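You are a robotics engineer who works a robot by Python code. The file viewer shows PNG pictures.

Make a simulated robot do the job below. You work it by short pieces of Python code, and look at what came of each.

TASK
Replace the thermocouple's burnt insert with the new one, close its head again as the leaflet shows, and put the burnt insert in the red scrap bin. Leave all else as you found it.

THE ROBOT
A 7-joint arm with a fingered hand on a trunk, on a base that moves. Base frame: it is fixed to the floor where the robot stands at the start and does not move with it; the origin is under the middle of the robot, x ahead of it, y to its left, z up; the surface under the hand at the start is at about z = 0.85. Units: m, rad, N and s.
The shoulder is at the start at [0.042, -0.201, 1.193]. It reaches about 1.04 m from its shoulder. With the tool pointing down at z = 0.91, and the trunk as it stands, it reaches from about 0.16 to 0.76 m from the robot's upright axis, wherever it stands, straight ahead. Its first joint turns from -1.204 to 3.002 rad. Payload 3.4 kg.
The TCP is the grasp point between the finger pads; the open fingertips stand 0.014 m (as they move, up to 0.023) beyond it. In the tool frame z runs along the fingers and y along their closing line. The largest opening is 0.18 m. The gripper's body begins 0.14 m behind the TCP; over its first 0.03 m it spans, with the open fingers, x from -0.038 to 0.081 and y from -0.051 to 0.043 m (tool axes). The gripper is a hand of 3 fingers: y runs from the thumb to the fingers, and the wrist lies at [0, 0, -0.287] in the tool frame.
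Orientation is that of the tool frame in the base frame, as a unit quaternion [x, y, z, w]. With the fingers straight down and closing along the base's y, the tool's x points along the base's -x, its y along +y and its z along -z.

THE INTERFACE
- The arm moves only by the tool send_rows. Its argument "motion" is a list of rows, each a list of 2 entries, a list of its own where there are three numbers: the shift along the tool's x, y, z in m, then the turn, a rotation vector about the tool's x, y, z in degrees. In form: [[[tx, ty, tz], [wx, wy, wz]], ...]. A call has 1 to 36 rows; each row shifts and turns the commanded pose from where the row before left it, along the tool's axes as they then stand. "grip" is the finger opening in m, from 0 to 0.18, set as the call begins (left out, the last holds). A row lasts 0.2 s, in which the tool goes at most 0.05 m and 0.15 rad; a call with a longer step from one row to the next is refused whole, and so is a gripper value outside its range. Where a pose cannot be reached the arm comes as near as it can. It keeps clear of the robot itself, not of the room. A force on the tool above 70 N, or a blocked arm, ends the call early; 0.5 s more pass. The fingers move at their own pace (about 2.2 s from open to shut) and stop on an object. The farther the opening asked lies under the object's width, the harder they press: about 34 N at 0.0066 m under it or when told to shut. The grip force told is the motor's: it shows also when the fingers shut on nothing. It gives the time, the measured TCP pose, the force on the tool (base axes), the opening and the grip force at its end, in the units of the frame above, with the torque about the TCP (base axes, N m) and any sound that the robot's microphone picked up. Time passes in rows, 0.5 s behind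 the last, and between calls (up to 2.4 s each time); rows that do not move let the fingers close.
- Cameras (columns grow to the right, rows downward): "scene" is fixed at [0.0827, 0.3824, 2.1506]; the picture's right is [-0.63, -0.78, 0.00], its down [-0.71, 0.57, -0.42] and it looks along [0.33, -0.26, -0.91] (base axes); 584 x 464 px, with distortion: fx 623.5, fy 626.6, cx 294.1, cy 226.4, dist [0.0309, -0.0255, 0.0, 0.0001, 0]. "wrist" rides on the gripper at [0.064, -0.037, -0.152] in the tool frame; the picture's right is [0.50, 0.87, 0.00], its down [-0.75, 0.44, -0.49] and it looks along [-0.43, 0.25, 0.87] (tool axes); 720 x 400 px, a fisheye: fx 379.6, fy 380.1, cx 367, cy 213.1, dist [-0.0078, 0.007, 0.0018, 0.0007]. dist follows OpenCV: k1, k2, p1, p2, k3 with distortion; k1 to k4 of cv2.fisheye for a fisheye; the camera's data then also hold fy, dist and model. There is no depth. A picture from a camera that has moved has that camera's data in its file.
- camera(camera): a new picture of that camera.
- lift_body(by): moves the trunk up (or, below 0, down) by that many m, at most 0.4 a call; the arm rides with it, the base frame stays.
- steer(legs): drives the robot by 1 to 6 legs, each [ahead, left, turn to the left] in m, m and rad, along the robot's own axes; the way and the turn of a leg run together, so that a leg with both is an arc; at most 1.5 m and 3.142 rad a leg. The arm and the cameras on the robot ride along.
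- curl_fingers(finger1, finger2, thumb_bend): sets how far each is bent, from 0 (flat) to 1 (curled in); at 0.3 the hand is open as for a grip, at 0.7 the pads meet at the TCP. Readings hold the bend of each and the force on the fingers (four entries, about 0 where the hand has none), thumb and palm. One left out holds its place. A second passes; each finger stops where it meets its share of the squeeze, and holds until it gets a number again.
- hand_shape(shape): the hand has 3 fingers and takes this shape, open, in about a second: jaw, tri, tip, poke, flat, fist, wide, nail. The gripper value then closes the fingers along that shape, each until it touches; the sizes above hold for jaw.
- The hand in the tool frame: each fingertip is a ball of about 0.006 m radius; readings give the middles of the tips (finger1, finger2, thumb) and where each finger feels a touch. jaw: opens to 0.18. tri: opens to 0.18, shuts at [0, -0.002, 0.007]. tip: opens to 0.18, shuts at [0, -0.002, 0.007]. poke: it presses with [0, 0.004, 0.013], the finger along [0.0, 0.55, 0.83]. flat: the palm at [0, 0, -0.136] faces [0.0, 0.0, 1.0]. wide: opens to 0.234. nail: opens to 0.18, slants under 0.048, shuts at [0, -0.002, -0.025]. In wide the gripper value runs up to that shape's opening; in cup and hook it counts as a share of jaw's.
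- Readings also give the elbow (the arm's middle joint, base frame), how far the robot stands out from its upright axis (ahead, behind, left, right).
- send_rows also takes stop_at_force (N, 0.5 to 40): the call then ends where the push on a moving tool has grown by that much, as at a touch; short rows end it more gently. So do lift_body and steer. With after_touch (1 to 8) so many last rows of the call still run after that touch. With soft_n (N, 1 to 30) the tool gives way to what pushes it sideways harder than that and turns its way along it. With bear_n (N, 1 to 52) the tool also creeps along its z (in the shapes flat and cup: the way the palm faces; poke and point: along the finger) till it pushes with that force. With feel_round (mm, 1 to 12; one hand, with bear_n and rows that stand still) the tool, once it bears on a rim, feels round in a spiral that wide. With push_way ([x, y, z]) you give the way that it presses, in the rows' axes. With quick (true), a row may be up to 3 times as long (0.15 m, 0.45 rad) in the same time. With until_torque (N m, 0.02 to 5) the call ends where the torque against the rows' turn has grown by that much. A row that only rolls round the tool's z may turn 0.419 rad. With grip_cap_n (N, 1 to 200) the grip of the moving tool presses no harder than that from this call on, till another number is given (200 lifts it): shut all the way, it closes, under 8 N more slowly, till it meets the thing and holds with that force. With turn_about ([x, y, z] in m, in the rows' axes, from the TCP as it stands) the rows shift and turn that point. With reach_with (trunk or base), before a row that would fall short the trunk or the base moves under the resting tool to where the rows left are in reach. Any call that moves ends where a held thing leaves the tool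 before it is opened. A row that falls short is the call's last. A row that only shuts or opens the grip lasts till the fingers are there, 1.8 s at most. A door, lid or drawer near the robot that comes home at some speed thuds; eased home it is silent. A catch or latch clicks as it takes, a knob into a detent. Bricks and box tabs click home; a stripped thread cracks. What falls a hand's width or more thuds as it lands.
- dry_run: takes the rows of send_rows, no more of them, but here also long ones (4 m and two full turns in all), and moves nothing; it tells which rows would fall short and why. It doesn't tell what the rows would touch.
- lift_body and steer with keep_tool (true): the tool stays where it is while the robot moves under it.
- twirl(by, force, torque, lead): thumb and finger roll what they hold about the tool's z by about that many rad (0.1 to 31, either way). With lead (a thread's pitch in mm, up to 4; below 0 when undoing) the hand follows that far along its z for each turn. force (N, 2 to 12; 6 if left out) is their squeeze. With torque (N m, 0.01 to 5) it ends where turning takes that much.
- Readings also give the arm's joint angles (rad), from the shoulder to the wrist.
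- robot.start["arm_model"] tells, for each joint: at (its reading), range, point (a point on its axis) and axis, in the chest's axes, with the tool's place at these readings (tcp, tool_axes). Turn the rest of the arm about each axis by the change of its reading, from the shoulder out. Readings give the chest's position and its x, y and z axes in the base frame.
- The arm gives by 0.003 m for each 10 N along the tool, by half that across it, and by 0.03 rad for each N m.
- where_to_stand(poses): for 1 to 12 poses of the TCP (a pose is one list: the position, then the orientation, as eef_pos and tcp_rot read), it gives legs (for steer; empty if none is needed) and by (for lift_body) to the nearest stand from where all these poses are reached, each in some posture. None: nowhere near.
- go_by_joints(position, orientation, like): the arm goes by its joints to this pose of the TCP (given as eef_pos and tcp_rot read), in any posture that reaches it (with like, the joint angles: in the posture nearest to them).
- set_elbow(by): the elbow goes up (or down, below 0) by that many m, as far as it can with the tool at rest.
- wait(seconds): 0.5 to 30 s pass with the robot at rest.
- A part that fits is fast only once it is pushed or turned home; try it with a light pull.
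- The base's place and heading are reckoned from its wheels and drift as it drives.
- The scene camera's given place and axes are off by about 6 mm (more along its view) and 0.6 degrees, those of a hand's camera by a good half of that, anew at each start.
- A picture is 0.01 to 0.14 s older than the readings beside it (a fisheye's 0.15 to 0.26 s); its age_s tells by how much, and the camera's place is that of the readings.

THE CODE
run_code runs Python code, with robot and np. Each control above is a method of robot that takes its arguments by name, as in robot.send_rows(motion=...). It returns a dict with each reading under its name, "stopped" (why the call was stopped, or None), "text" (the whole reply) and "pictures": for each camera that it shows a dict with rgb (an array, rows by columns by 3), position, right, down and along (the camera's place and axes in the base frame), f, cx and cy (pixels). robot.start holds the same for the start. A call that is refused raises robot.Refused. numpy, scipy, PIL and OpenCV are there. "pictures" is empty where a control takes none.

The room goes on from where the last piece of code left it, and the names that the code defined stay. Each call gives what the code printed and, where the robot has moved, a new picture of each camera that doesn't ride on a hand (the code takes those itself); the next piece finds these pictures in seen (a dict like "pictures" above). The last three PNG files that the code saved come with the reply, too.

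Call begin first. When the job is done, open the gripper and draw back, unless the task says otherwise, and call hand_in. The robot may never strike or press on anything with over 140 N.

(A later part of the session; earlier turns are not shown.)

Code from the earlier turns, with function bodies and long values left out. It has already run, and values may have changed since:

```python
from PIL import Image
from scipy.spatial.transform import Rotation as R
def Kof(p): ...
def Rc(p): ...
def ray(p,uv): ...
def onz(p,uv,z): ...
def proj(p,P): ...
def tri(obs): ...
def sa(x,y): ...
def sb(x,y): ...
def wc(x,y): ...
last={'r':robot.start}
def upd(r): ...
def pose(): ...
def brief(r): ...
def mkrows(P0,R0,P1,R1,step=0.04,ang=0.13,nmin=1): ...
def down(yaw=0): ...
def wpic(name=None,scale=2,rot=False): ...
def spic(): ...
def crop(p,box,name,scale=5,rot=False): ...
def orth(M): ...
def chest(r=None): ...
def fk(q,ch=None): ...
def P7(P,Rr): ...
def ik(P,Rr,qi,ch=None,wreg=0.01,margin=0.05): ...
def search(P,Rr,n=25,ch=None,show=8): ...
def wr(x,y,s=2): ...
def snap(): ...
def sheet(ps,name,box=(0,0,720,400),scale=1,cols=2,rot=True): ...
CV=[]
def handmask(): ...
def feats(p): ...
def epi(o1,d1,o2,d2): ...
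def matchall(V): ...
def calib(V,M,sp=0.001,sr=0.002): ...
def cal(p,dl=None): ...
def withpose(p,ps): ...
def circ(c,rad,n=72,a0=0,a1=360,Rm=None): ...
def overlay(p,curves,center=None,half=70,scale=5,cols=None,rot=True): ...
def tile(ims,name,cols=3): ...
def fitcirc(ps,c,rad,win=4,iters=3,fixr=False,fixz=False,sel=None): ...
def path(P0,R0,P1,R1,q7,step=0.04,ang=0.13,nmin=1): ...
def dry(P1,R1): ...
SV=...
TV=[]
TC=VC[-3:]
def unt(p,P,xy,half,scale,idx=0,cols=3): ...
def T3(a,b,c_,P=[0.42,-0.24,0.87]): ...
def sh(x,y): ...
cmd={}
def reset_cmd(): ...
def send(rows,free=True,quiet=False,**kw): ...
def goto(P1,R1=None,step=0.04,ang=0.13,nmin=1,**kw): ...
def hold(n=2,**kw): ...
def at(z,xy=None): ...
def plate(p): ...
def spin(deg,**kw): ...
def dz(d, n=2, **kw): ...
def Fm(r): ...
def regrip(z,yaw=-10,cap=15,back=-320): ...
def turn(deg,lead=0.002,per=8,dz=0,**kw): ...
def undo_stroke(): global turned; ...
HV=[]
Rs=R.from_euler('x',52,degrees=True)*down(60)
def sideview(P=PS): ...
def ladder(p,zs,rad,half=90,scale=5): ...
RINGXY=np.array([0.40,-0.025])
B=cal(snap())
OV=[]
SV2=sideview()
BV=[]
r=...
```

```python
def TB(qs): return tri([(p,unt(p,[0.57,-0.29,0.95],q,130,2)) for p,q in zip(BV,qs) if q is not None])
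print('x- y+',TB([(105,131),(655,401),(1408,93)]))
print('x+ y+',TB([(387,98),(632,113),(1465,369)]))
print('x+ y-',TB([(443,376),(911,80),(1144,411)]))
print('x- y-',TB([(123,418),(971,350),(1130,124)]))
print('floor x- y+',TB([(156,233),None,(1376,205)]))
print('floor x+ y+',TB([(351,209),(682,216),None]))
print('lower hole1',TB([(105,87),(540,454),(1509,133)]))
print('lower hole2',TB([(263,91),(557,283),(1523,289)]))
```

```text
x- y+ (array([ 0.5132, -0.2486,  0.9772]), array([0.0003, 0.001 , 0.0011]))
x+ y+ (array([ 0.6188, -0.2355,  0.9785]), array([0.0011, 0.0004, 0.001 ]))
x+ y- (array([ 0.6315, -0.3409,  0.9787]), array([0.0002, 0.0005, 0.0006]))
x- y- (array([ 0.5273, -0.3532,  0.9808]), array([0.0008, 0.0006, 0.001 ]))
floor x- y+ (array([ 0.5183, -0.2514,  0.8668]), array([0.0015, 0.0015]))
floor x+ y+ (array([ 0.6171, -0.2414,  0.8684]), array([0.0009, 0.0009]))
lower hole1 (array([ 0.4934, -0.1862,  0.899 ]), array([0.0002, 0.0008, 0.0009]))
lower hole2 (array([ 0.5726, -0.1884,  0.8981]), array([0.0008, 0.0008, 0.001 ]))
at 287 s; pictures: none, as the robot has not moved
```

```python
goto([0.52,-0.1,1.12],down(66),quiet=True,grip=0.07)
goto(at(1.10),down(66),quiet=True)
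goto(at(1.06),down(66))
goto(at(1.0335),down(66),step=0.01)
hold(2,grip=0.048,quiet=True)
r=hold(5,grip=0.0,grip_cap_n=10);print(r['finger forces'],r['touch'])
OLD0=cal(snap())
for d in (0.002,0.003,0.005,0.01):
    r=dz(d,n=3)
    if Fm(r)[2]<-6: break
B=cal(snap());tile([overlay(q,[[q['tcp']]],half=100,scale=4) for q in (OLD0,B)],'a.png')
```

```text
t=292.6 pos [0.4868 0.115  1.0595] z [ 0.0005 -0.0044 -1.    ] y [-0.913   0.408  -0.0023] F [1.0, -0.4, -0.1] T [0.01, 0.02, 0.0] w 0.0701 gf 0.0 stop None
   innov mm [ 0.  -2.  -0.5] mrad [-4.4 -0.5 -1.4] q7 1.484
t=293.8 pos [0.4857 0.1178 1.0322] z [ 0.0022 -0.0034 -1.    ] y [-0.9136  0.4065 -0.0034] F [-0.3, -0.2, 0.4] T [-0.01, 0.02, 0.01] w 0.0701 gf 0.1 stop None
   innov mm [-1.1  0.8 -1.3] mrad [-3.4 -2.2  0.2] q7 1.48
t=297.3 pos [0.485  0.118  1.0329] z [ 0.0017  0.0011 -1.    ] y [-0.9141  0.4055 -0.0011] F [-0.7, 2.1, 2.5] T [0.09, 0.03, 0.02] w 0.0383 gf 10.1 stop None
   innov mm [-1.5  0.8 -0.3] mrad [ 1.9 -1.1  1.3] q7 1.475
[9.1, 12.0, 0.1, 0.1, 7.5, 0.0] [[0.0195, 0.0094, 0.0111], [-0.0201, 0.0094, 0.013], [-0.0008, -0.0209, 0.0063]]
pos [0.4859, 0.1175, 1.0336] cmd [0.4865 0.1172 1.0352] F [-1.83, 2.81, -3.62] T [0.06, 0.05, 0.0] w 0.038 None []
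pos [0.4859, 0.1169, 1.0377] cmd [0.4865 0.1172 1.0382] F [-0.62, 1.46, -1.27] T [0.02, 0.05, 0.01] w 0.0375 None []
pos [0.4847, 0.1177, 1.043] cmd [0.4865 0.1172 1.0432] F [-0.71, 0.76, -1.19] T [0.0, 0.03, 0.01] w 0.0385 None []
pos [0.4872, 0.118, 1.0523] cmd [0.4865 0.1172 1.0532] F [-0.56, 0.47, -1.03] T [-0.01, 0.07, -0.03] w 0.0384 None []
at 304 s; pictures: scene, a.png
```

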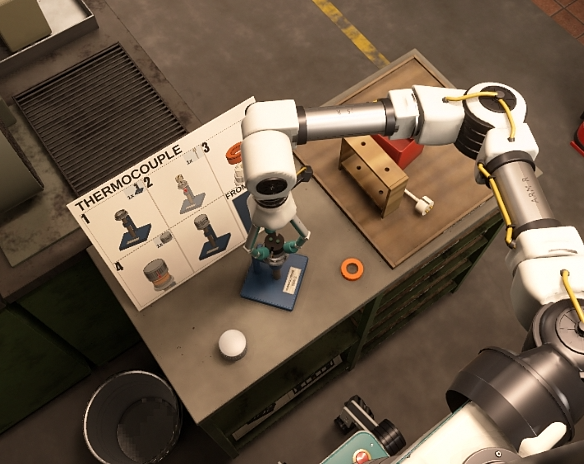

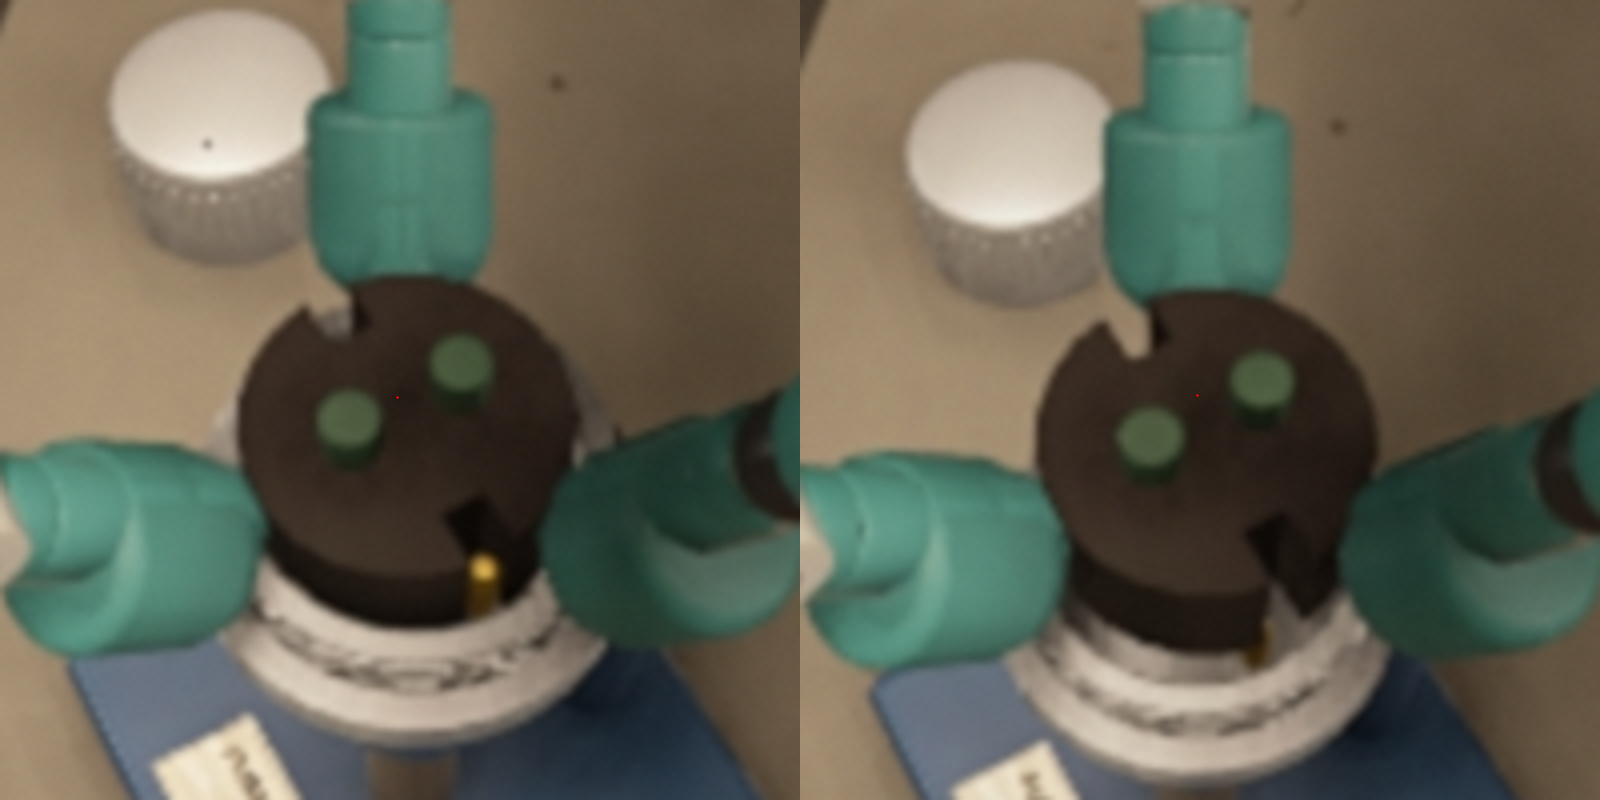

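```python
print(last['r']['touch'],last['r']['fingertips'])
L=[]
for k in range(5):
    r=dz(0.03,n=5)
    if np.linalg.norm(Fm(r))>5: break
    if k in (1,3,4): L.append(cal(snap()))
print(r['touch'],r['joint angles'])
tile([overlay(q,[[q['tcp']],[q['tcp']-[0,0,0.158]]],center=(367,165),half=100,scale=3) for q in L],'a.png')
```

```text
[[0.0168, 0.0091, 0.0079], [-0.0151, 0.0071, 0.0072], [0.0001, -0.0215, 0.0061]] [[0.0203, 0.0096, 0.0075], [-0.0192, 0.0083, 0.007], [-0.0003, -0.0258, 0.0063]]
pos [0.487, 0.1167, 1.0817] cmd [0.4865 0.1172 1.0832] F [-0.25, -0.21, -0.79] T [0.0, -0.01, 0.0] w 0.0381 None []
pos [0.4846, 0.1164, 1.1128] cmd [0.4865 0.1172 1.1132] F [-0.18, -0.03, -0.82] T [0.02, -0.01, 0.03] w 0.0379 None []
pos [0.4851, 0.1159, 1.1414] cmd [0.4865 0.1172 1.1432] F [-0.08, 0.44, -0.47] T [-0.01, -0.02, 0.01] w 0.0379 None []
pos [0.4859, 0.1166, 1.1721] cmd [0.4865 0.1172 1.1732] F [-0.24, -0.1, -1.1] T [0.02, 0.01, -0.04] w 0.038 None []
pos [0.486, 0.1183, 1.2029] cmd [0.4865 0.1172 1.2032] F [-0.01, -0.2, -1.14] T [-0.02, 0.03, 0.0] w 0.038 None []
[[0.0173, 0.0081, 0.0069], [-0.0166, 0.0069, 0.0067], [-0.0002, -0.0228, 0.0058]] [1.63, 0.627, -1.379, 1.698, -1.499, 1.791, 1.503]
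at 314 s; pictures: scene, a.png
```

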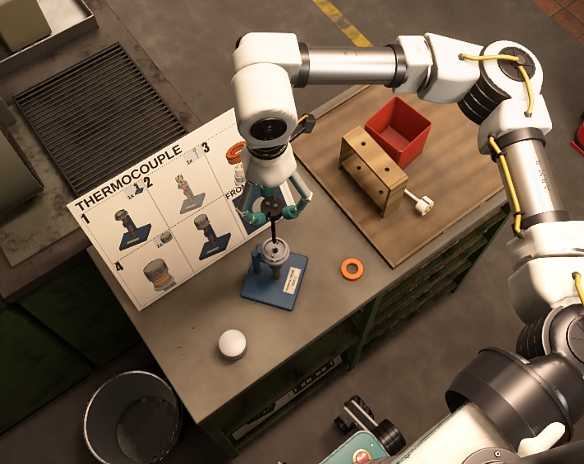

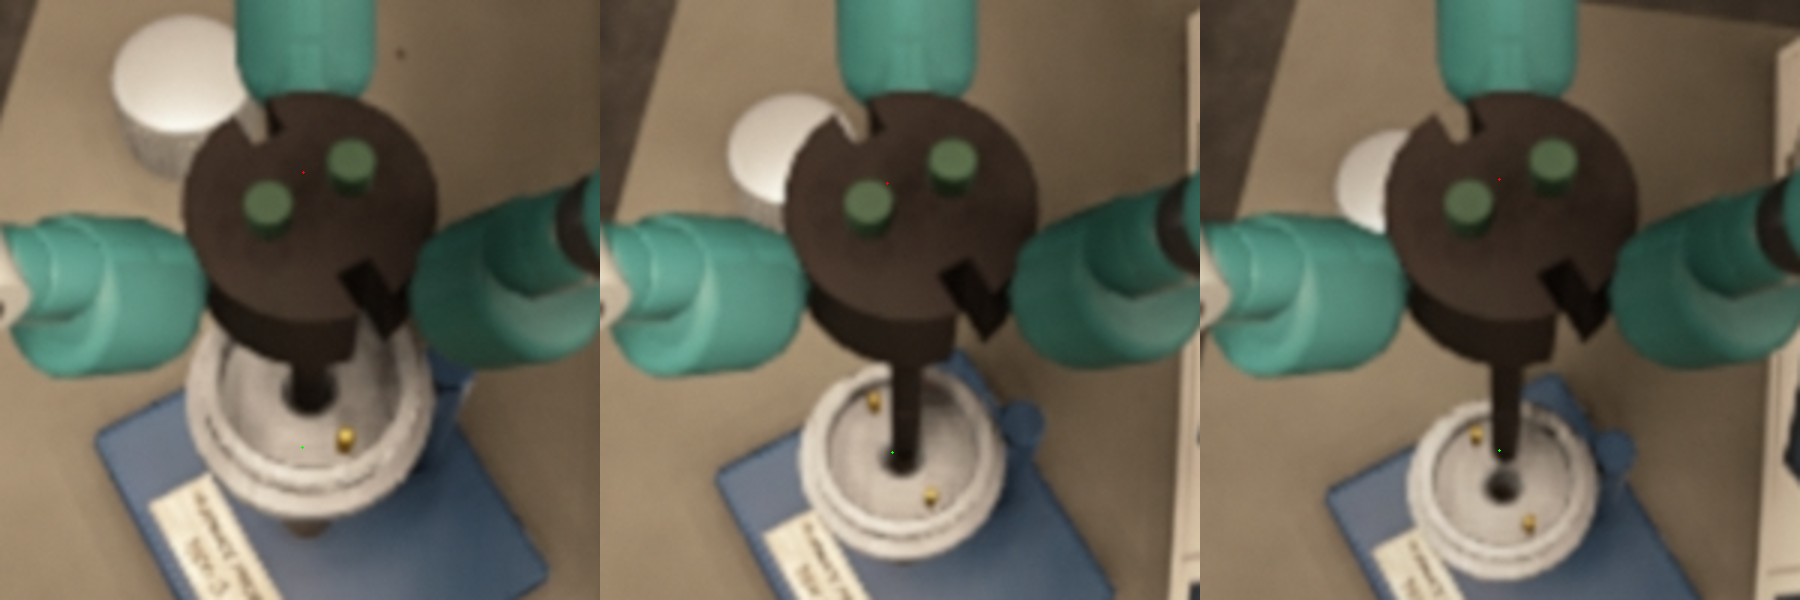

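```python
TIPO=np.array([0,0,0.160])
dz(0.012,n=2)
BC=np.array([0.5727,-0.2945])
goto(at(1.215,[0.53,-0.1]),down(44),quiet=True)
goto(at(1.20,BC),down(22))
az=np.radians(52)
Rb=R.from_rotvec(np.radians(22)*np.array([np.sin(az),-np.cos(az),0]))*down(22);print(Rb.apply([0,0,1]))
goto(at(1.10,BC),down(22),step=0.025)
B1=cal(snap())
tipP=np.array([0.607,-0.253,0.895])
dry(tipP-Rb.apply(TIPO),Rb)
r=goto(tipP-Rb.apply(TIPO),Rb,step=0.01,ang=0.05,stop_at_force=4)
B2=cal(snap())
tile([overlay(q,[[q['tcp']+q['rot'].apply(TIPO)]],center=(367,165),half=150,scale=2) for q in (B1,B2)],'a.png')
```

```text
pos [0.4855, 0.1184, 1.2144] cmd [0.4865 0.1172 1.2152] F [-0.1, 0.03, -0.52] T [0.0, 0.03, 0.0] w 0.0385 None []
t=318.6 pos [ 0.5715 -0.2944  1.2004] z [ 0.0028  0.0067 -1.    ] y [-0.3748  0.9271  0.0051] F [-0.4, -0.6, -1.2] T [0.02, 0.03, 0.03] w 0.0379 gf 10.3 stop None
   innov mm [-1.2  0.1  0.4] mrad [ 6.7 -2.8  0.2] q7 1.204
[ 0.2306  0.2952 -0.9272]
t=320.2 pos [ 0.5721 -0.2954  1.0976] z [-0.0004  0.002  -1.    ] y [-0.377   0.9262  0.002 ] F [0.1, 0.2, -1.0] T [-0.03, 0.0, 0.0] w 0.039 gf 10.1 stop None
   innov mm [-0.6 -0.9 -2.4] mrad [2.  0.4 2.6] q7 1.216
every row is in reach
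t=323.4 pos [ 0.5719 -0.2991  1.0413] z [ 0.226   0.2983 -0.9273] y [-0.3986  0.897   0.1914] F [0.3, 0.4, -0.6] T [-0.02, 0.04, 0.04] w 0.0378 gf 9.6 stop None
   innov mm [ 1.8  1.1 -2. ] mrad [2.7 4.2 2.6] q7 0.965
at 324 s; pictures: scene, a.png
```

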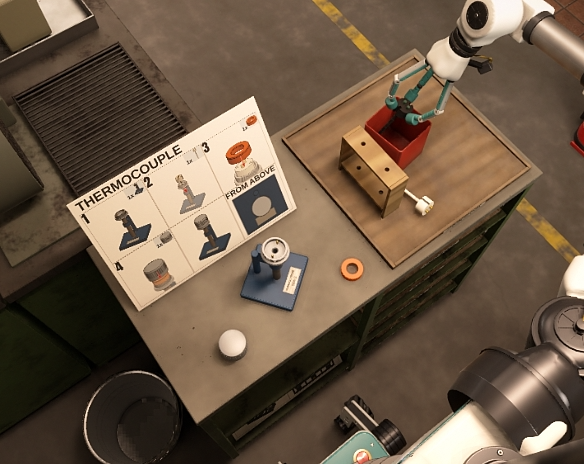

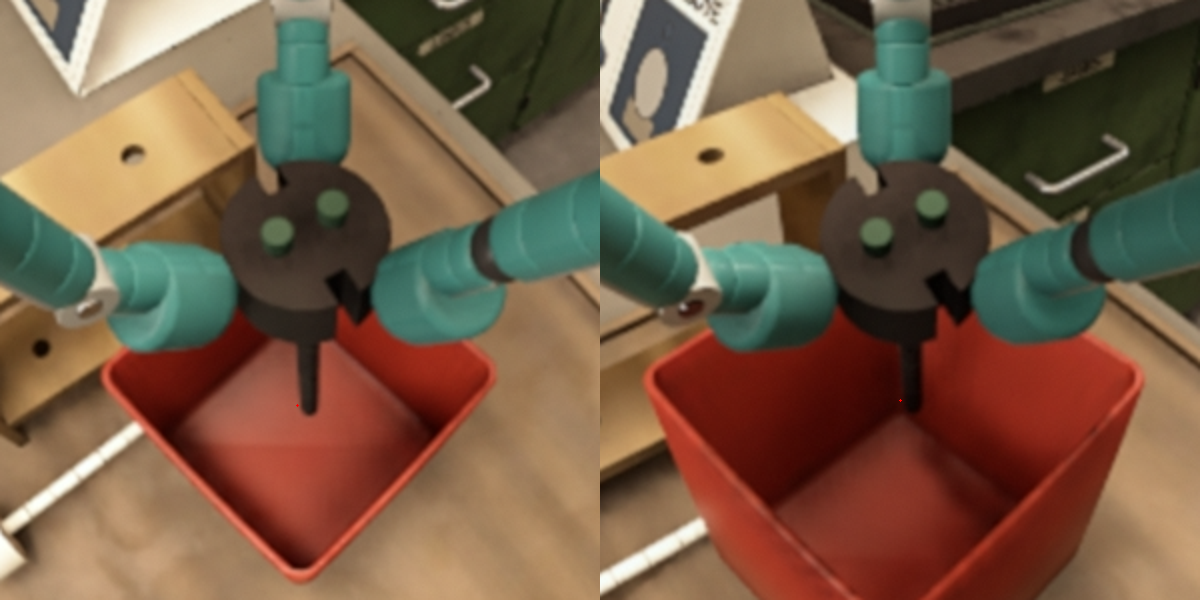

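```python
r=goto(cmd['P']-[0,0,0.04],Rb,step=0.002,stop_at_force=1.5,free=False)
print(r['touch'],r['finger forces'])
B2=cal(snap())
print(B2['tcp']+B2['rot'].apply(TIPO))
tile([overlay(q,[[q['tcp']+q['rot'].apply(TIPO)]],center=(367,165),half=150,scale=3) for q in (B2,)],'a.png')
```

```text
t=328.2 pos [ 0.5707 -0.2999  1.0113] z [ 0.226   0.2983 -0.9273] y [-0.3986  0.897   0.1914] F [0.3, 0.1, 0.1] T [0.01, 0.04, -0.02] w 0.0391 gf 9.9 stop stopped in row 19: the force on the tool changed by as much as was asked; the commanded pose now lies on the row's line, as far along as the tool got
   innov mm [0.2 0.  8.5] mrad [2.7 4.2 2.6] q7 0.934
[[0.016, 0.008, 0.0073], [-0.0163, 0.007, 0.0068], [-0.0005, -0.0229, 0.0064]] [7.8, 8.2, 0.0, 0.0, 9.8, 0.0]
[ 0.607  -0.2523  0.8629]
at 329 s; pictures: scene, a.png
```

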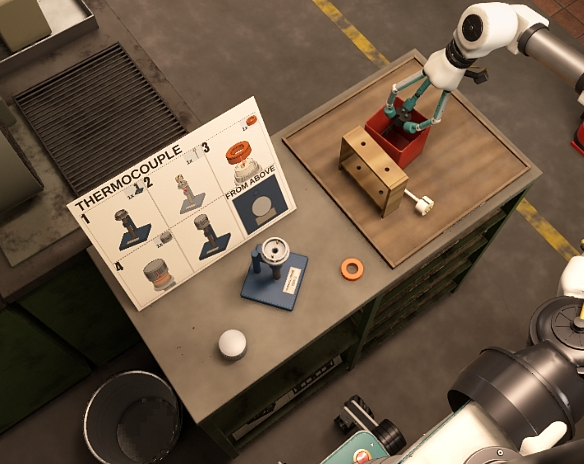

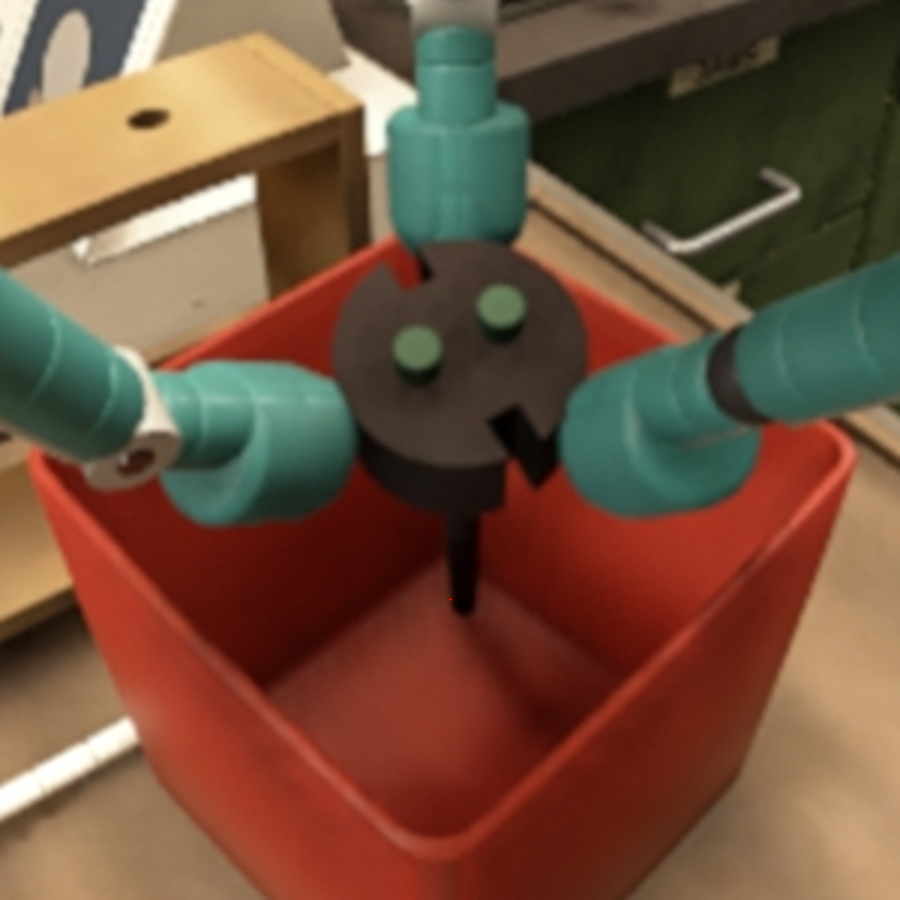

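```python
r=hold(6,grip=0.066);print(r['text'])
B1=cal(snap())
r=goto(cmd['P']+[0,0,0.05],Rb,step=0.015)
r=goto(at(1.09,BC),down(22),grip=0.12)
B2=cal(snap())
tile([overlay(q,[[q['tcp']]],center=(367,150),half=150,scale=2) for q in (B1,B2)],'a.png')
```

```text
t=331.0 pos [ 0.5708 -0.3     1.0114] z [ 0.224   0.2977 -0.928 ] y [-0.398   0.8971  0.1917] F [-0.1, 0.2, -0.6] T [-0.04, 0.01, -0.02] w 0.0665 gf 0.0 stop None
   innov mm [ 0.1 -0.1  0.1] mrad [-0.6  2.2 -0.1] q7 0.934
clock: 331.0
eef_pos: [0.5708, -0.3, 1.0114]
tcp_rot: [-0.188, 0.964, 0.127, 0.141]
ft_force: [-0.1, 0.2, -0.6]
mean force: [-0.1, -0.24, -0.1]
ft_torque: [-0.04, 0.01, -0.02]
gripper_width: 0.0665
grip_force: 0.0
shape: tip
bend: [0.55, 0.55, 0.55]
finger forces: [0.0, 0.0, 0.0, 0.1, 0.0, 0.0]
fingertips: [[0.034, 0.02, 0.0071], [-0.0342, 0.0192, 0.0063], [0.0001, -0.0398, 0.0073]]
joint angles: [1.237, 1.29, -1.461, 1.159, -1.215, 1.166, 0.934]
elbow: [0.1469, -0.3578, 1.3436]
joints allow a turn about the tool's z of: [2.094, -3.84]
trunk travel left (down, up): [-0.49, 0.053]
robot x, y, heading: [-0.0001, 0.2009, 0.001]
stands out: [0.612, 0.269, 0.265, 0.702]
chest position: [0.0031, 0.1941, 1.3833]
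chest axes: [[1.0, -0.0011, -0.0038], [0.0012, 1.0, 0.0066], [0.0038, -0.0066, 1.0]]
t=332.8 pos [ 0.5712 -0.2998  1.0618] z [ 0.2344  0.2941 -0.9266] y [-0.4003  0.8978  0.1837] F [0.2, -0.3, -0.1] T [0.01, -0.03, 0.0] w 0.0666 gf 0.0 stop None
   innov mm [0.5 0.1 0.5] mrad [-1.9 -4.9  2.7] q7 0.981
t=334.0 pos [ 0.5729 -0.2938  1.0901] z [ 0.0008 -0.0039 -1.    ] y [-0.3712  0.9286 -0.0039] F [0.0, 0.4, 0.0] T [0.0, -0.01, 0.03] w 0.1198 gf 0.1 stop None
   innov mm [0.2 0.7 0.1] mrad [-3.9 -0.8 -3.7] q7 1.223
at 335 s; pictures: scene, a.png
```

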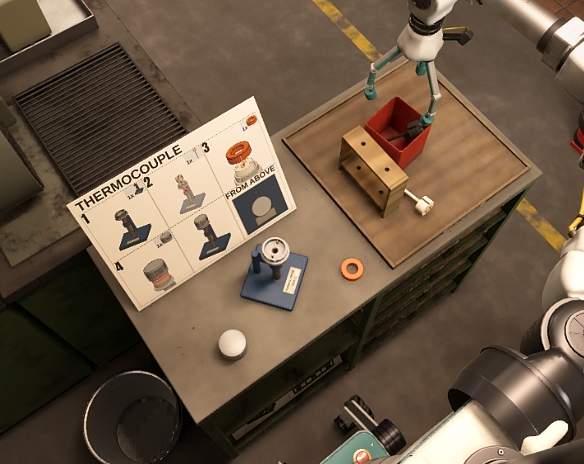

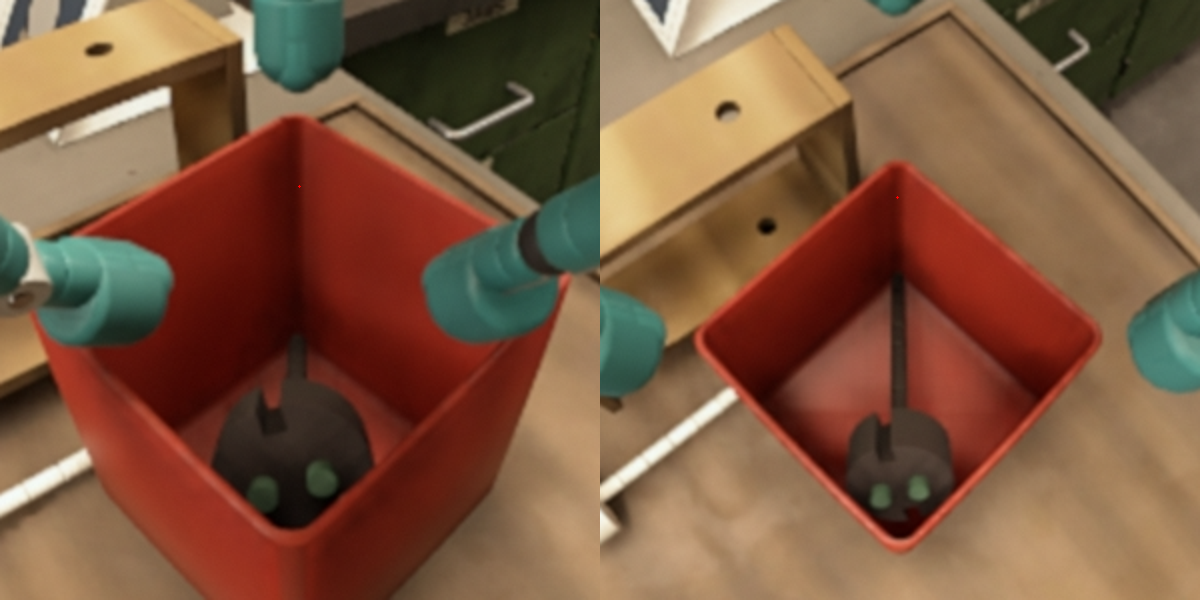

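```python
def intool(p):
    q=dict(p);Rm=p['rot'].as_matrix()
    R0=R.from_matrix(orth(np.array([[0.5,0.866,0],[-0.75,0.44,-0.49],[-0.43,0.25,0.87]]).T))
    q['position']=Rm.T@(p['position']-p['tcp']);q['right'],q['down'],q['along']=(Rm.T@Rc(p)).T
    return q
allp=[cal(p) for p in CV+TV+SV]+HV+OV+BV+L
T=[intool(p) for p in allp]
CAMT=dict(T[0]);CAMT['position']=np.mean([t['position'] for t in T],0);Mm=orth(np.mean([Rc(t) for t in T],0));CAMT['right'],CAMT['down'],CAMT['along']=Mm.T
print(CAMT['position'],Mm,np.std([t['position'] for t in T],0))
def tool(p):
    q=dict(CAMT);q['rgb']=p['rgb'];return q
def onplane(p,uv,n,d):
    o,v=ray(p,uv);n=np.array(n,float);return o+v*(d-o@n)/(v@n)
for nm,uv in [('knuckle33',(1107,372)),('dist33',(878,420)),('knuckle180',(1222,385)),('dist180',(1112,535)),('prox top',(1100,10))]:
    print(nm,onplane(CAMT,wr(*uv),[1,0,0],0.008))
Image.fromarray(OLD0['rgb']).resize((1440,800),Image.BICUBIC).rotate(180).save('a.png')
```

```text
[ 0.0699 -0.0412 -0.1489] [[ 0.4959 -0.7554 -0.4282]
 [ 0.8684  0.43    0.247 ]
 [-0.0024 -0.4944  0.8693]] [0.001  0.0008 0.001 ]
knuckle33 [ 0.008  -0.0637 -0.074 ]
dist33 [ 0.008  -0.039  -0.0363]
knuckle180 [ 0.008  -0.0766 -0.0821]
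dist180 [ 0.008  -0.0847 -0.0367]
prox top [ 0.008  -0.0439 -0.1181]
at 335 s; pictures: a.png
```

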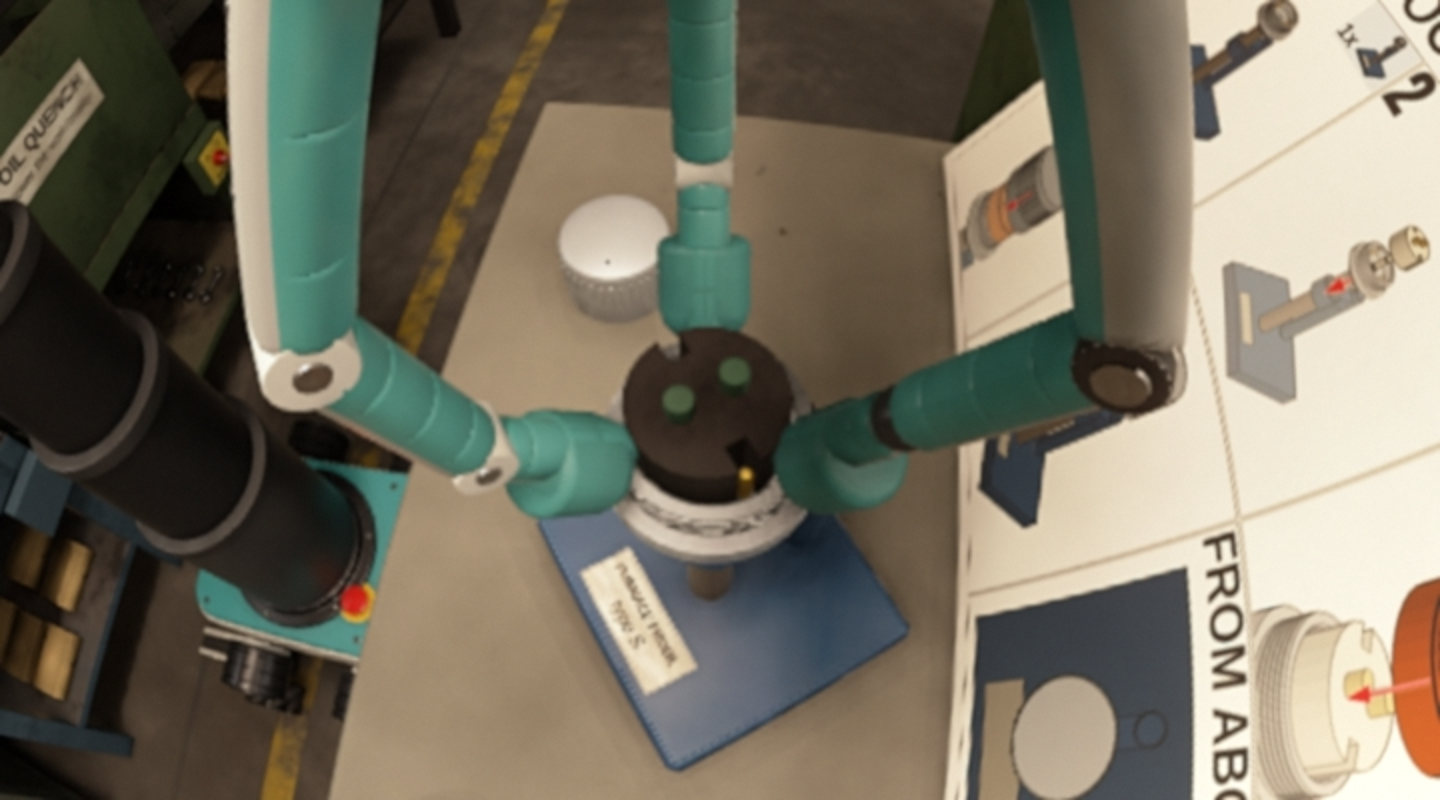

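```python
goto([0.52,-0.1,1.12],down(36),quiet=True)
goto(at(1.09),down(36),quiet=True)
EV=[]
for yaw in [36,156,276]:
    r=goto(at(1.055),down(yaw),quiet=True);EV.append(cal(snap()))
goto(at(1.09),down(156),quiet=True);goto(at(1.12),down(36),quiet=True)
tile([overlay(p,[[at(1.01)]],half=70,scale=4) for p in EV],'a.png',cols=3)
def Rfor(a_tool,azim):
    # tool rotation that puts a_tool straight down and the tool z at that azimuth
    a=np.array(a_tool,float);a/=np.linalg.norm(a);z=np.array([0,0,1.]);h=z-a*(a@z);h/=np.linalg.norm(h)
    A=np.array([a,h,np.cross(a,h)]).T
    d=np.array([0,0,-1.]);hh=np.array([np.cos(np.radians(azim)),np.sin(np.radians(azim)),0])
    B=np.array([d,hh,np.cross(d,hh)]).T
    return R.from_matrix(B@A.T)
axw=np.array([np.cos(np.radians(4.5)),np.sin(np.radians(4.5)),-0.12])
qn=np.array(last['r']['joint angles'])
for gy in (34.5,-85.5):
    a_t=down(gy).inv().apply(axw)
    for azim in (30,50,70,90):
        for z in (1.04,1.21):
            q,e1,e2=ik(at(z),Rfor(a_t,azim),np.array([0.8,1.1,-1.2,1.8,-0.5,0.8,0.8]),wreg=0.003)
            print(gy,azim,z,np.round(q,2),'%.3f %.3f'%(e1,e2),np.round(fk(q)[2][3],2))
```

```text
34.5 30 1.04 [-0.42  0.47 -0.41  2.15 -0.19 -0.12  1.45] 0.000 0.000 [-0.1  -0.16  1.08]
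34.5 30 1.21 [-0.07  1.01 -0.68  2.46 -0.61 -0.56  2.33] 0.000 0.000 [ 0.03 -0.31  1.19]
34.5 50 1.04 [-0.15  0.93 -0.66  2.05  0.16  0.16  1.46] 0.000 0.000 [ 0.01 -0.3   1.17]
34.5 50 1.21 [-0.09  1.15 -0.5   2.39  0.08 -0.08  1.83] 0.000 0.000 [ 0.03 -0.34  1.24]
34.5 70 1.04 [ 0.55  1.12 -1.38  1.81  0.18  0.58  1.64] 0.000 0.000 [ 0.13 -0.33  1.25]
34.5 70 1.21 [ 0.81  1.34 -1.38  2.11  0.1   0.45  1.97] 0.000 0.000 [ 0.11 -0.37  1.34]
34.5 90 1.04 [ 0.81  0.98 -1.54  1.43 -0.12  1.04  1.93] 0.000 0.000 [ 0.2  -0.3   1.25]
34.5 90 1.21 [ 1.02  1.16 -1.48  1.74 -0.18  0.95  2.25] 0.000 0.000 [ 0.18 -0.34  1.32]
-85.5 30 1.04 [ 0.33  1.07 -1.31  1.98 -1.44 -0.65 -0.88] 0.000 0.000 [ 0.1  -0.32  1.22]
-85.5 30 1.21 [ 0.76  1.27 -1.56  2.41 -0.92 -0.74 -1.25] 0.000 0.000 [ 0.12 -0.36  1.31]
-85.5 50 1.04 [ 0.74  1.18 -1.52  1.86 -2.2  -0.45  0.05] 0.000 0.000 [ 0.14 -0.34  1.28]
-85.5 50 1.21 [ 0.99  1.4  -1.42  2.2  -2.13 -0.16  0.22] 0.000 0.000 [ 0.1  -0.37  1.37]
-85.5 70 1.04 [-0.01  0.73 -0.4   1.62 -0.85  0.88 -1.78] 0.000 0.000 [ 0.05 -0.25  1.12]
-85.5 70 1.21 [ 0.07  0.89 -0.26  1.93 -0.95  0.81 -1.32] 0.000 0.000 [ 0.07 -0.29  1.17]
-85.5 90 1.04 [ 0.37  0.78 -0.75  1.32 -0.7   1.23 -1.9 ] 0.000 0.000 [ 0.15 -0.25  1.15]
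-85.5 90 1.21 [ 0.44  0.9  -0.58  1.64 -0.72  1.17 -1.52] 0.000 0.000 [ 0.15 -0.29  1.2 ]
at 356 s; pictures: scene, a.png
```

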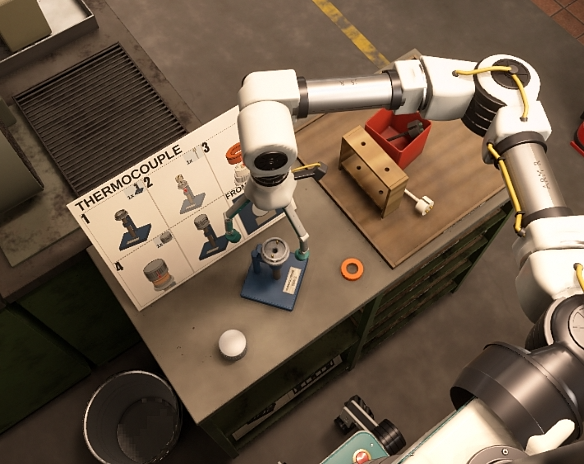

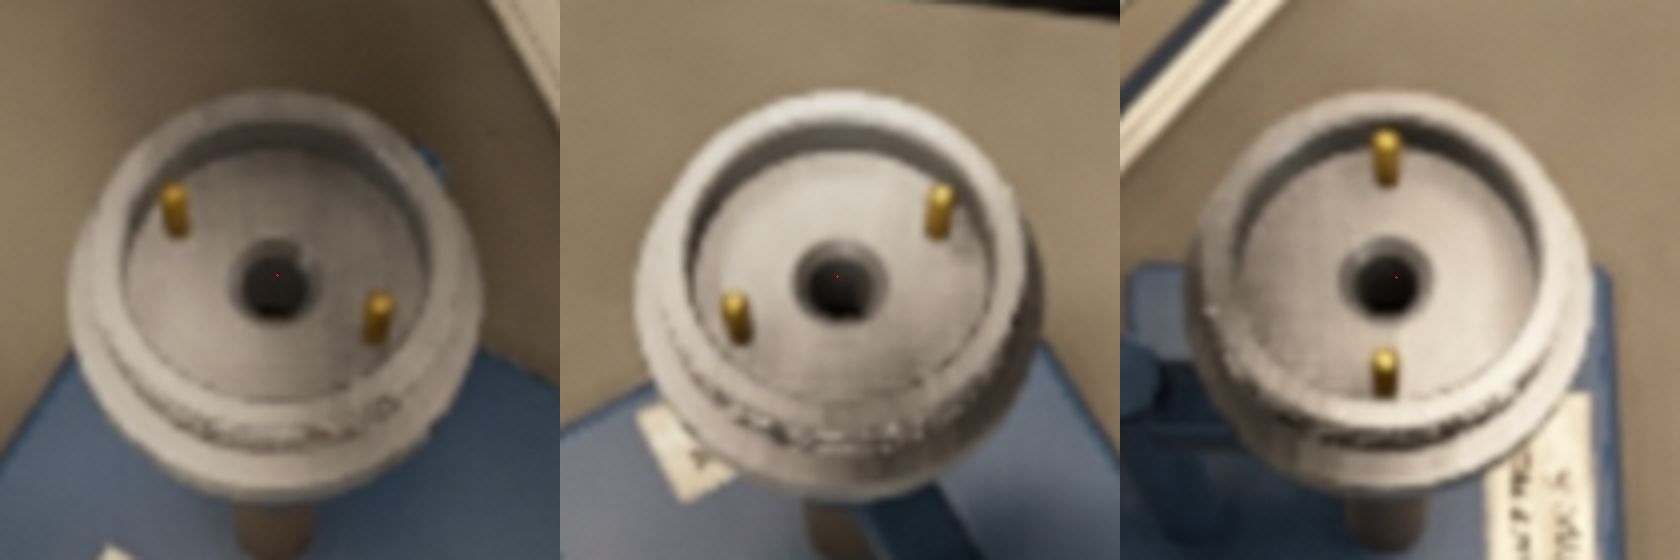

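```python
print('bore',fitcirc(EV,at(1.008),0.006,win=2))
print('rim',fitcirc(EV,at(1.019),0.0205,win=2))
pa=tri([(p,unt(p,at(1.01),q,70,4)) for p,q in zip(EV,[(174,195),(941,196),(1385,360)])]);pb=tri([(p,unt(p,at(1.01),q,70,4)) for p,q in zip(EV,[(379,303),(735,303),(1386,141)])])
print(pa,pb,np.degrees(np.arctan2(*(pa[0]-pb[0])[1::-1])))
GY=34.5
goto([0.42,-0.1,1.10],down(GY),quiet=True,grip=0.07)
NV=[]
for P,yaw in [([0.395,-0.255,1.03],GY+120),([0.395,-0.255,1.03],GY),([0.39,-0.26,0.97],GY),([0.39,-0.26,0.935],GY)]:
    r=goto(P,down(yaw),step=0.03);NV.append(cal(snap()))
tile([overlay(p,[[[0.41,-0.25,0.88]]],half=90,scale=4) for p in NV],'a.png',cols=2)
```

```text
bore (array([0.4864, 0.1172, 1.0079]), np.float64(0.006349925690983631), np.float64(0.00018777806711637495), 206)
rim (array([0.4868, 0.1168, 1.0172]), np.float64(0.020731405843761867), np.float64(0.00022204637634978125), 195)
(array([0.4781, 0.1302, 1.0193]), array([0.0008, 0.0003, 0.001 ])) (array([0.4963, 0.1045, 1.0197]), array([0.0009, 0.0002, 0.001 ])) 125.40266526927087
t=362.0 pos [ 0.3957 -0.2554  1.0308] z [ 0.0004  0.002  -1.    ] y [-0.4312 -0.9023 -0.002 ] F [0.9, 0.7, 1.5] T [0.01, 0.0, -0.01] w 0.0704 gf 0.0 stop None
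   innov mm [ 0.7 -0.4  0.8] mrad [ 2.  -0.4 -0.7] q7 -0.833
t=366.4 pos [ 0.3947 -0.2557  1.0308] z [-0.0038 -0.0012 -1.    ] y [-0.564   0.8258  0.0012] F [1.4, 0.0, -0.2] T [-0.01, 0.0, 0.03] w 0.0704 gf 0.0 stop None
   innov mm [-0.3 -0.7  0.8] mrad [-1.2  3.8 -2.9] q7 1.264
t=368.0 pos [ 0.3902 -0.2591  0.971 ] z [-0.0063  0.0001 -1.    ] y [-0.5656  0.8247  0.0037] F [-0.2, 0.2, -0.5] T [-0.03, 0.0, 0.01] w 0.0704 gf 0.0 stop None
   innov mm [0.2 0.9 1. ] mrad [ 0.1  6.3 -1. ] q7 1.257
t=369.4 pos [ 0.3909 -0.2604  0.9368] z [ 0.0025 -0.0013 -1.    ] y [-0.5656  0.8247 -0.0025] F [-0.1, -0.1, 0.5] T [-0.03, -0.02, -0.03] w 0.0704 gf 0.0 stop None
   innov mm [ 0.9 -0.4  1.8] mrad [-1.3 -2.5 -1. ] q7 1.262
at 370 s; pictures: scene, a.png
```

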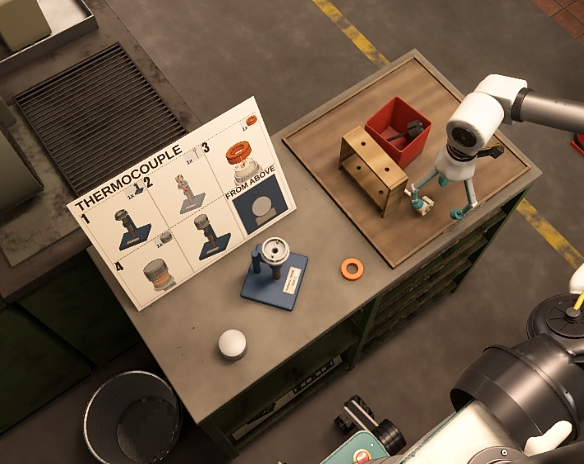

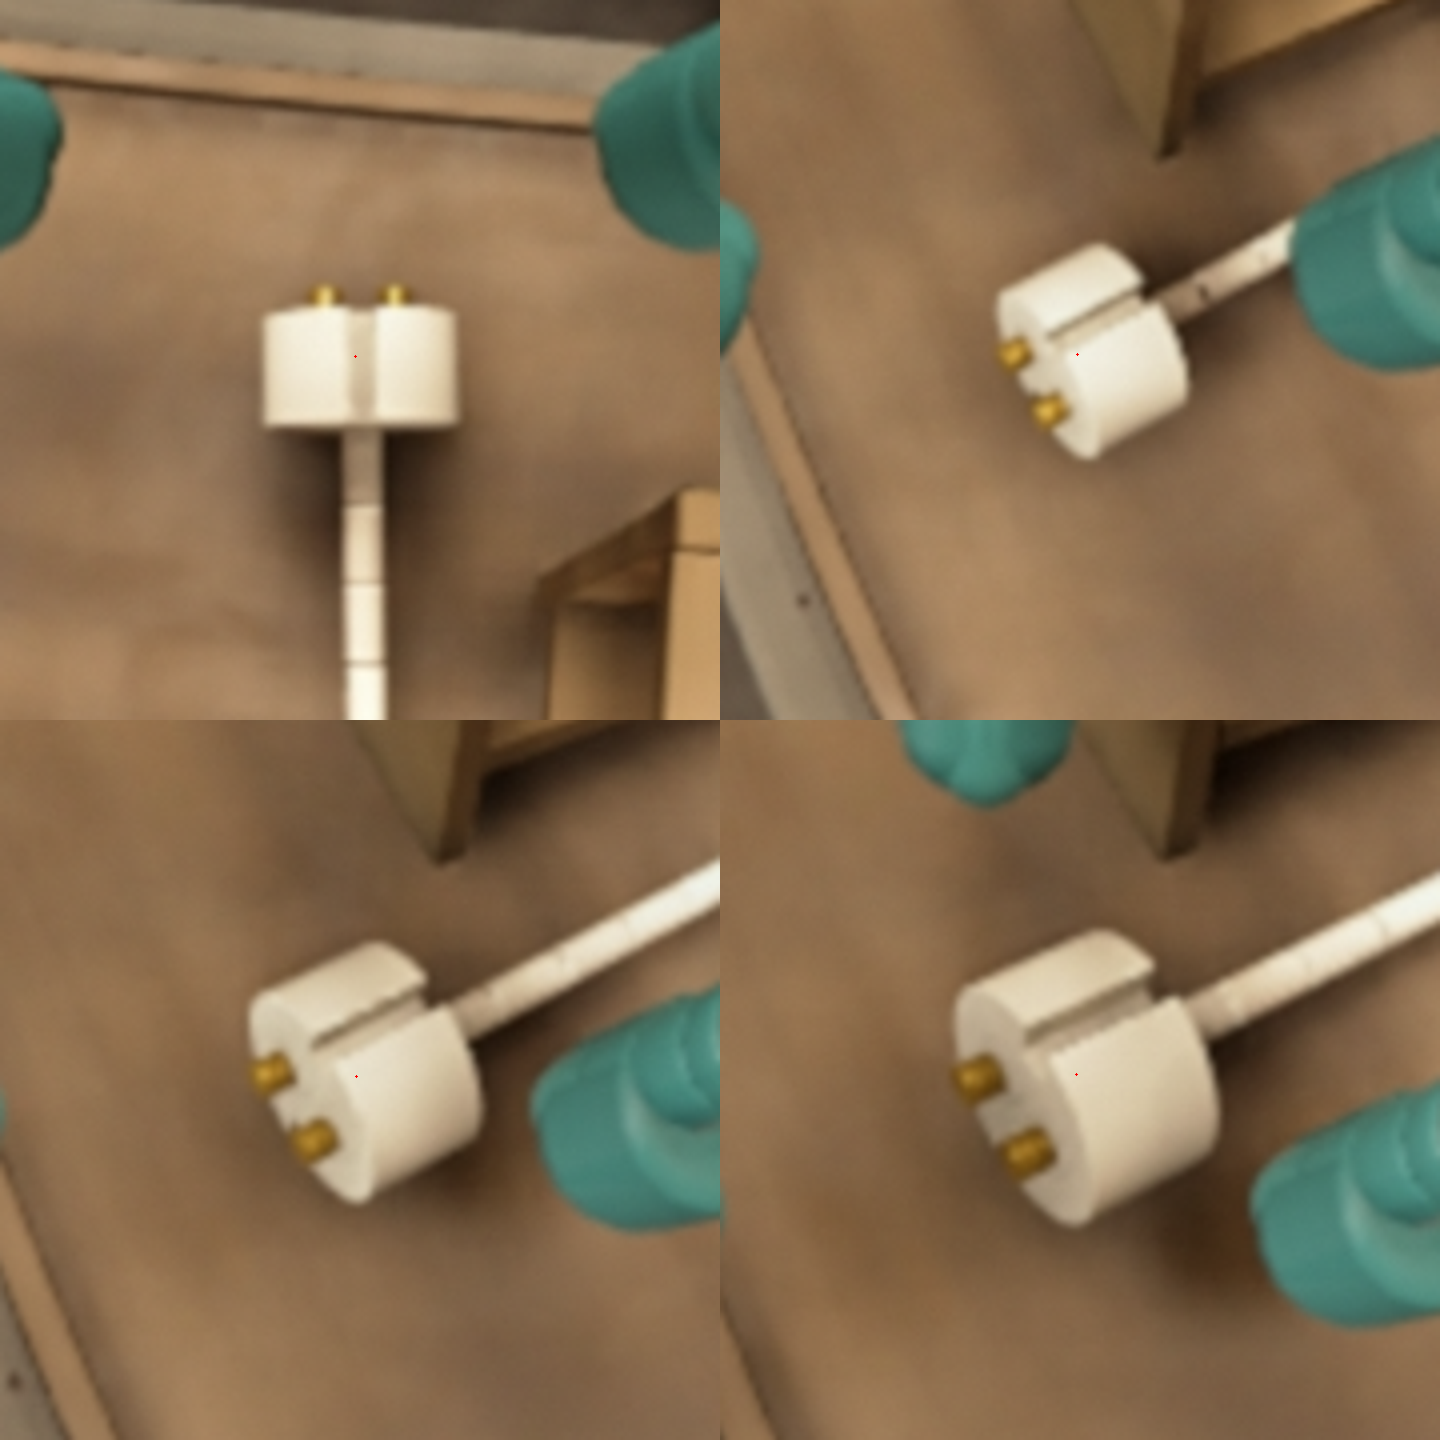

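```python
def TN(qs): return tri([(p,unt(p,[0.41,-0.25,0.88],q,90,4)) for p,q in zip(NV,qs) if q is not None])
ta=TN([(396,288),(1011,357),(265,1077),(971,1083)]);tb=TN([(324,289),(1045,414),(308,1145),(1021,1159)])
print(ta,tb)
print('slot corner',TN([(377,424),(1143,278),(427,977),(1156,966)]),TN([(347,424),(1159,302),(447,1006),(1181,997)]))
print('slot corner top',TN([(377,309),(1047,331),(311,1041),(1023,1034)]))
def frame(a,s):
    a=np.array(a,float);a/=np.linalg.norm(a);s=np.array(s,float);s=s-a*(a@s);s/=np.linalg.norm(s)
    return np.array([s,np.cross(a,s),a]).T   # x: slot dir, y: terminal dir, z: head->tip
HL=0.0225;TOT=0.156
def insmodel(top,Fm_):
    top=np.array(top);a=Fm_[:,2]
    C=[circ(top,0.0194,60,Rm=Fm_),circ(top+a*HL,0.0194,60,Rm=Fm_)]
    C.append(np.concatenate([circ(top-a*0.006+sg*0.007*Fm_[:,1],0.003,12,Rm=Fm_) for sg in(1,-1)]))
    C.append(np.concatenate([np.linspace(top+a*HL,top+a*TOT,30),circ(top+a*TOT,0.0037,12,Rm=Fm_)]))
    C.append(np.concatenate([np.linspace(top,top+a*HL,8)+0.019*Fm_[:,0]*s1+0.003*Fm_[:,1]*s2 for s1 in (1,-1) for s2 in (1,-1)]))
    return C
axw=np.array([np.cos(np.radians(4.5)),np.sin(np.radians(4.5)),-0.117]);axw/=np.linalg.norm(axw)
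top=(ta[0]+tb[0])/2+0.006*axw;print(top)
FI=frame(axw,[0,0,1])
tile([overlay(p,insmodel(top,FI),center=proj(p,[0.43,-0.25,0.88])[0],half=90,scale=4) for p in NV[:1]+NV[2:]]+[overlay(TC[1],insmodel(top,FI),center=proj(TC[1],[0.48,-0.245,0.87])[0],half=90,scale=4)],'a.png',cols=2)
```

```text
(array([ 0.3961, -0.2437,  0.8796]), array([0.0013, 0.0017, 0.0005, 0.0008])) (array([ 0.3972, -0.2579,  0.8798]), array([0.0011, 0.0015, 0.0005, 0.0008]))
slot corner (array([ 0.4259, -0.2447,  0.8929]), array([0.0002, 0.0012, 0.0007, 0.0008])) (array([ 0.4264, -0.2505,  0.8927]), array([0.0003, 0.0012, 0.0006, 0.0006]))
slot corner top (array([ 0.4035, -0.2463,  0.8932]), array([0.0002, 0.0013, 0.0005, 0.0008]))
[ 0.4026 -0.2503  0.879 ]
at 370 s; pictures: a.png
```

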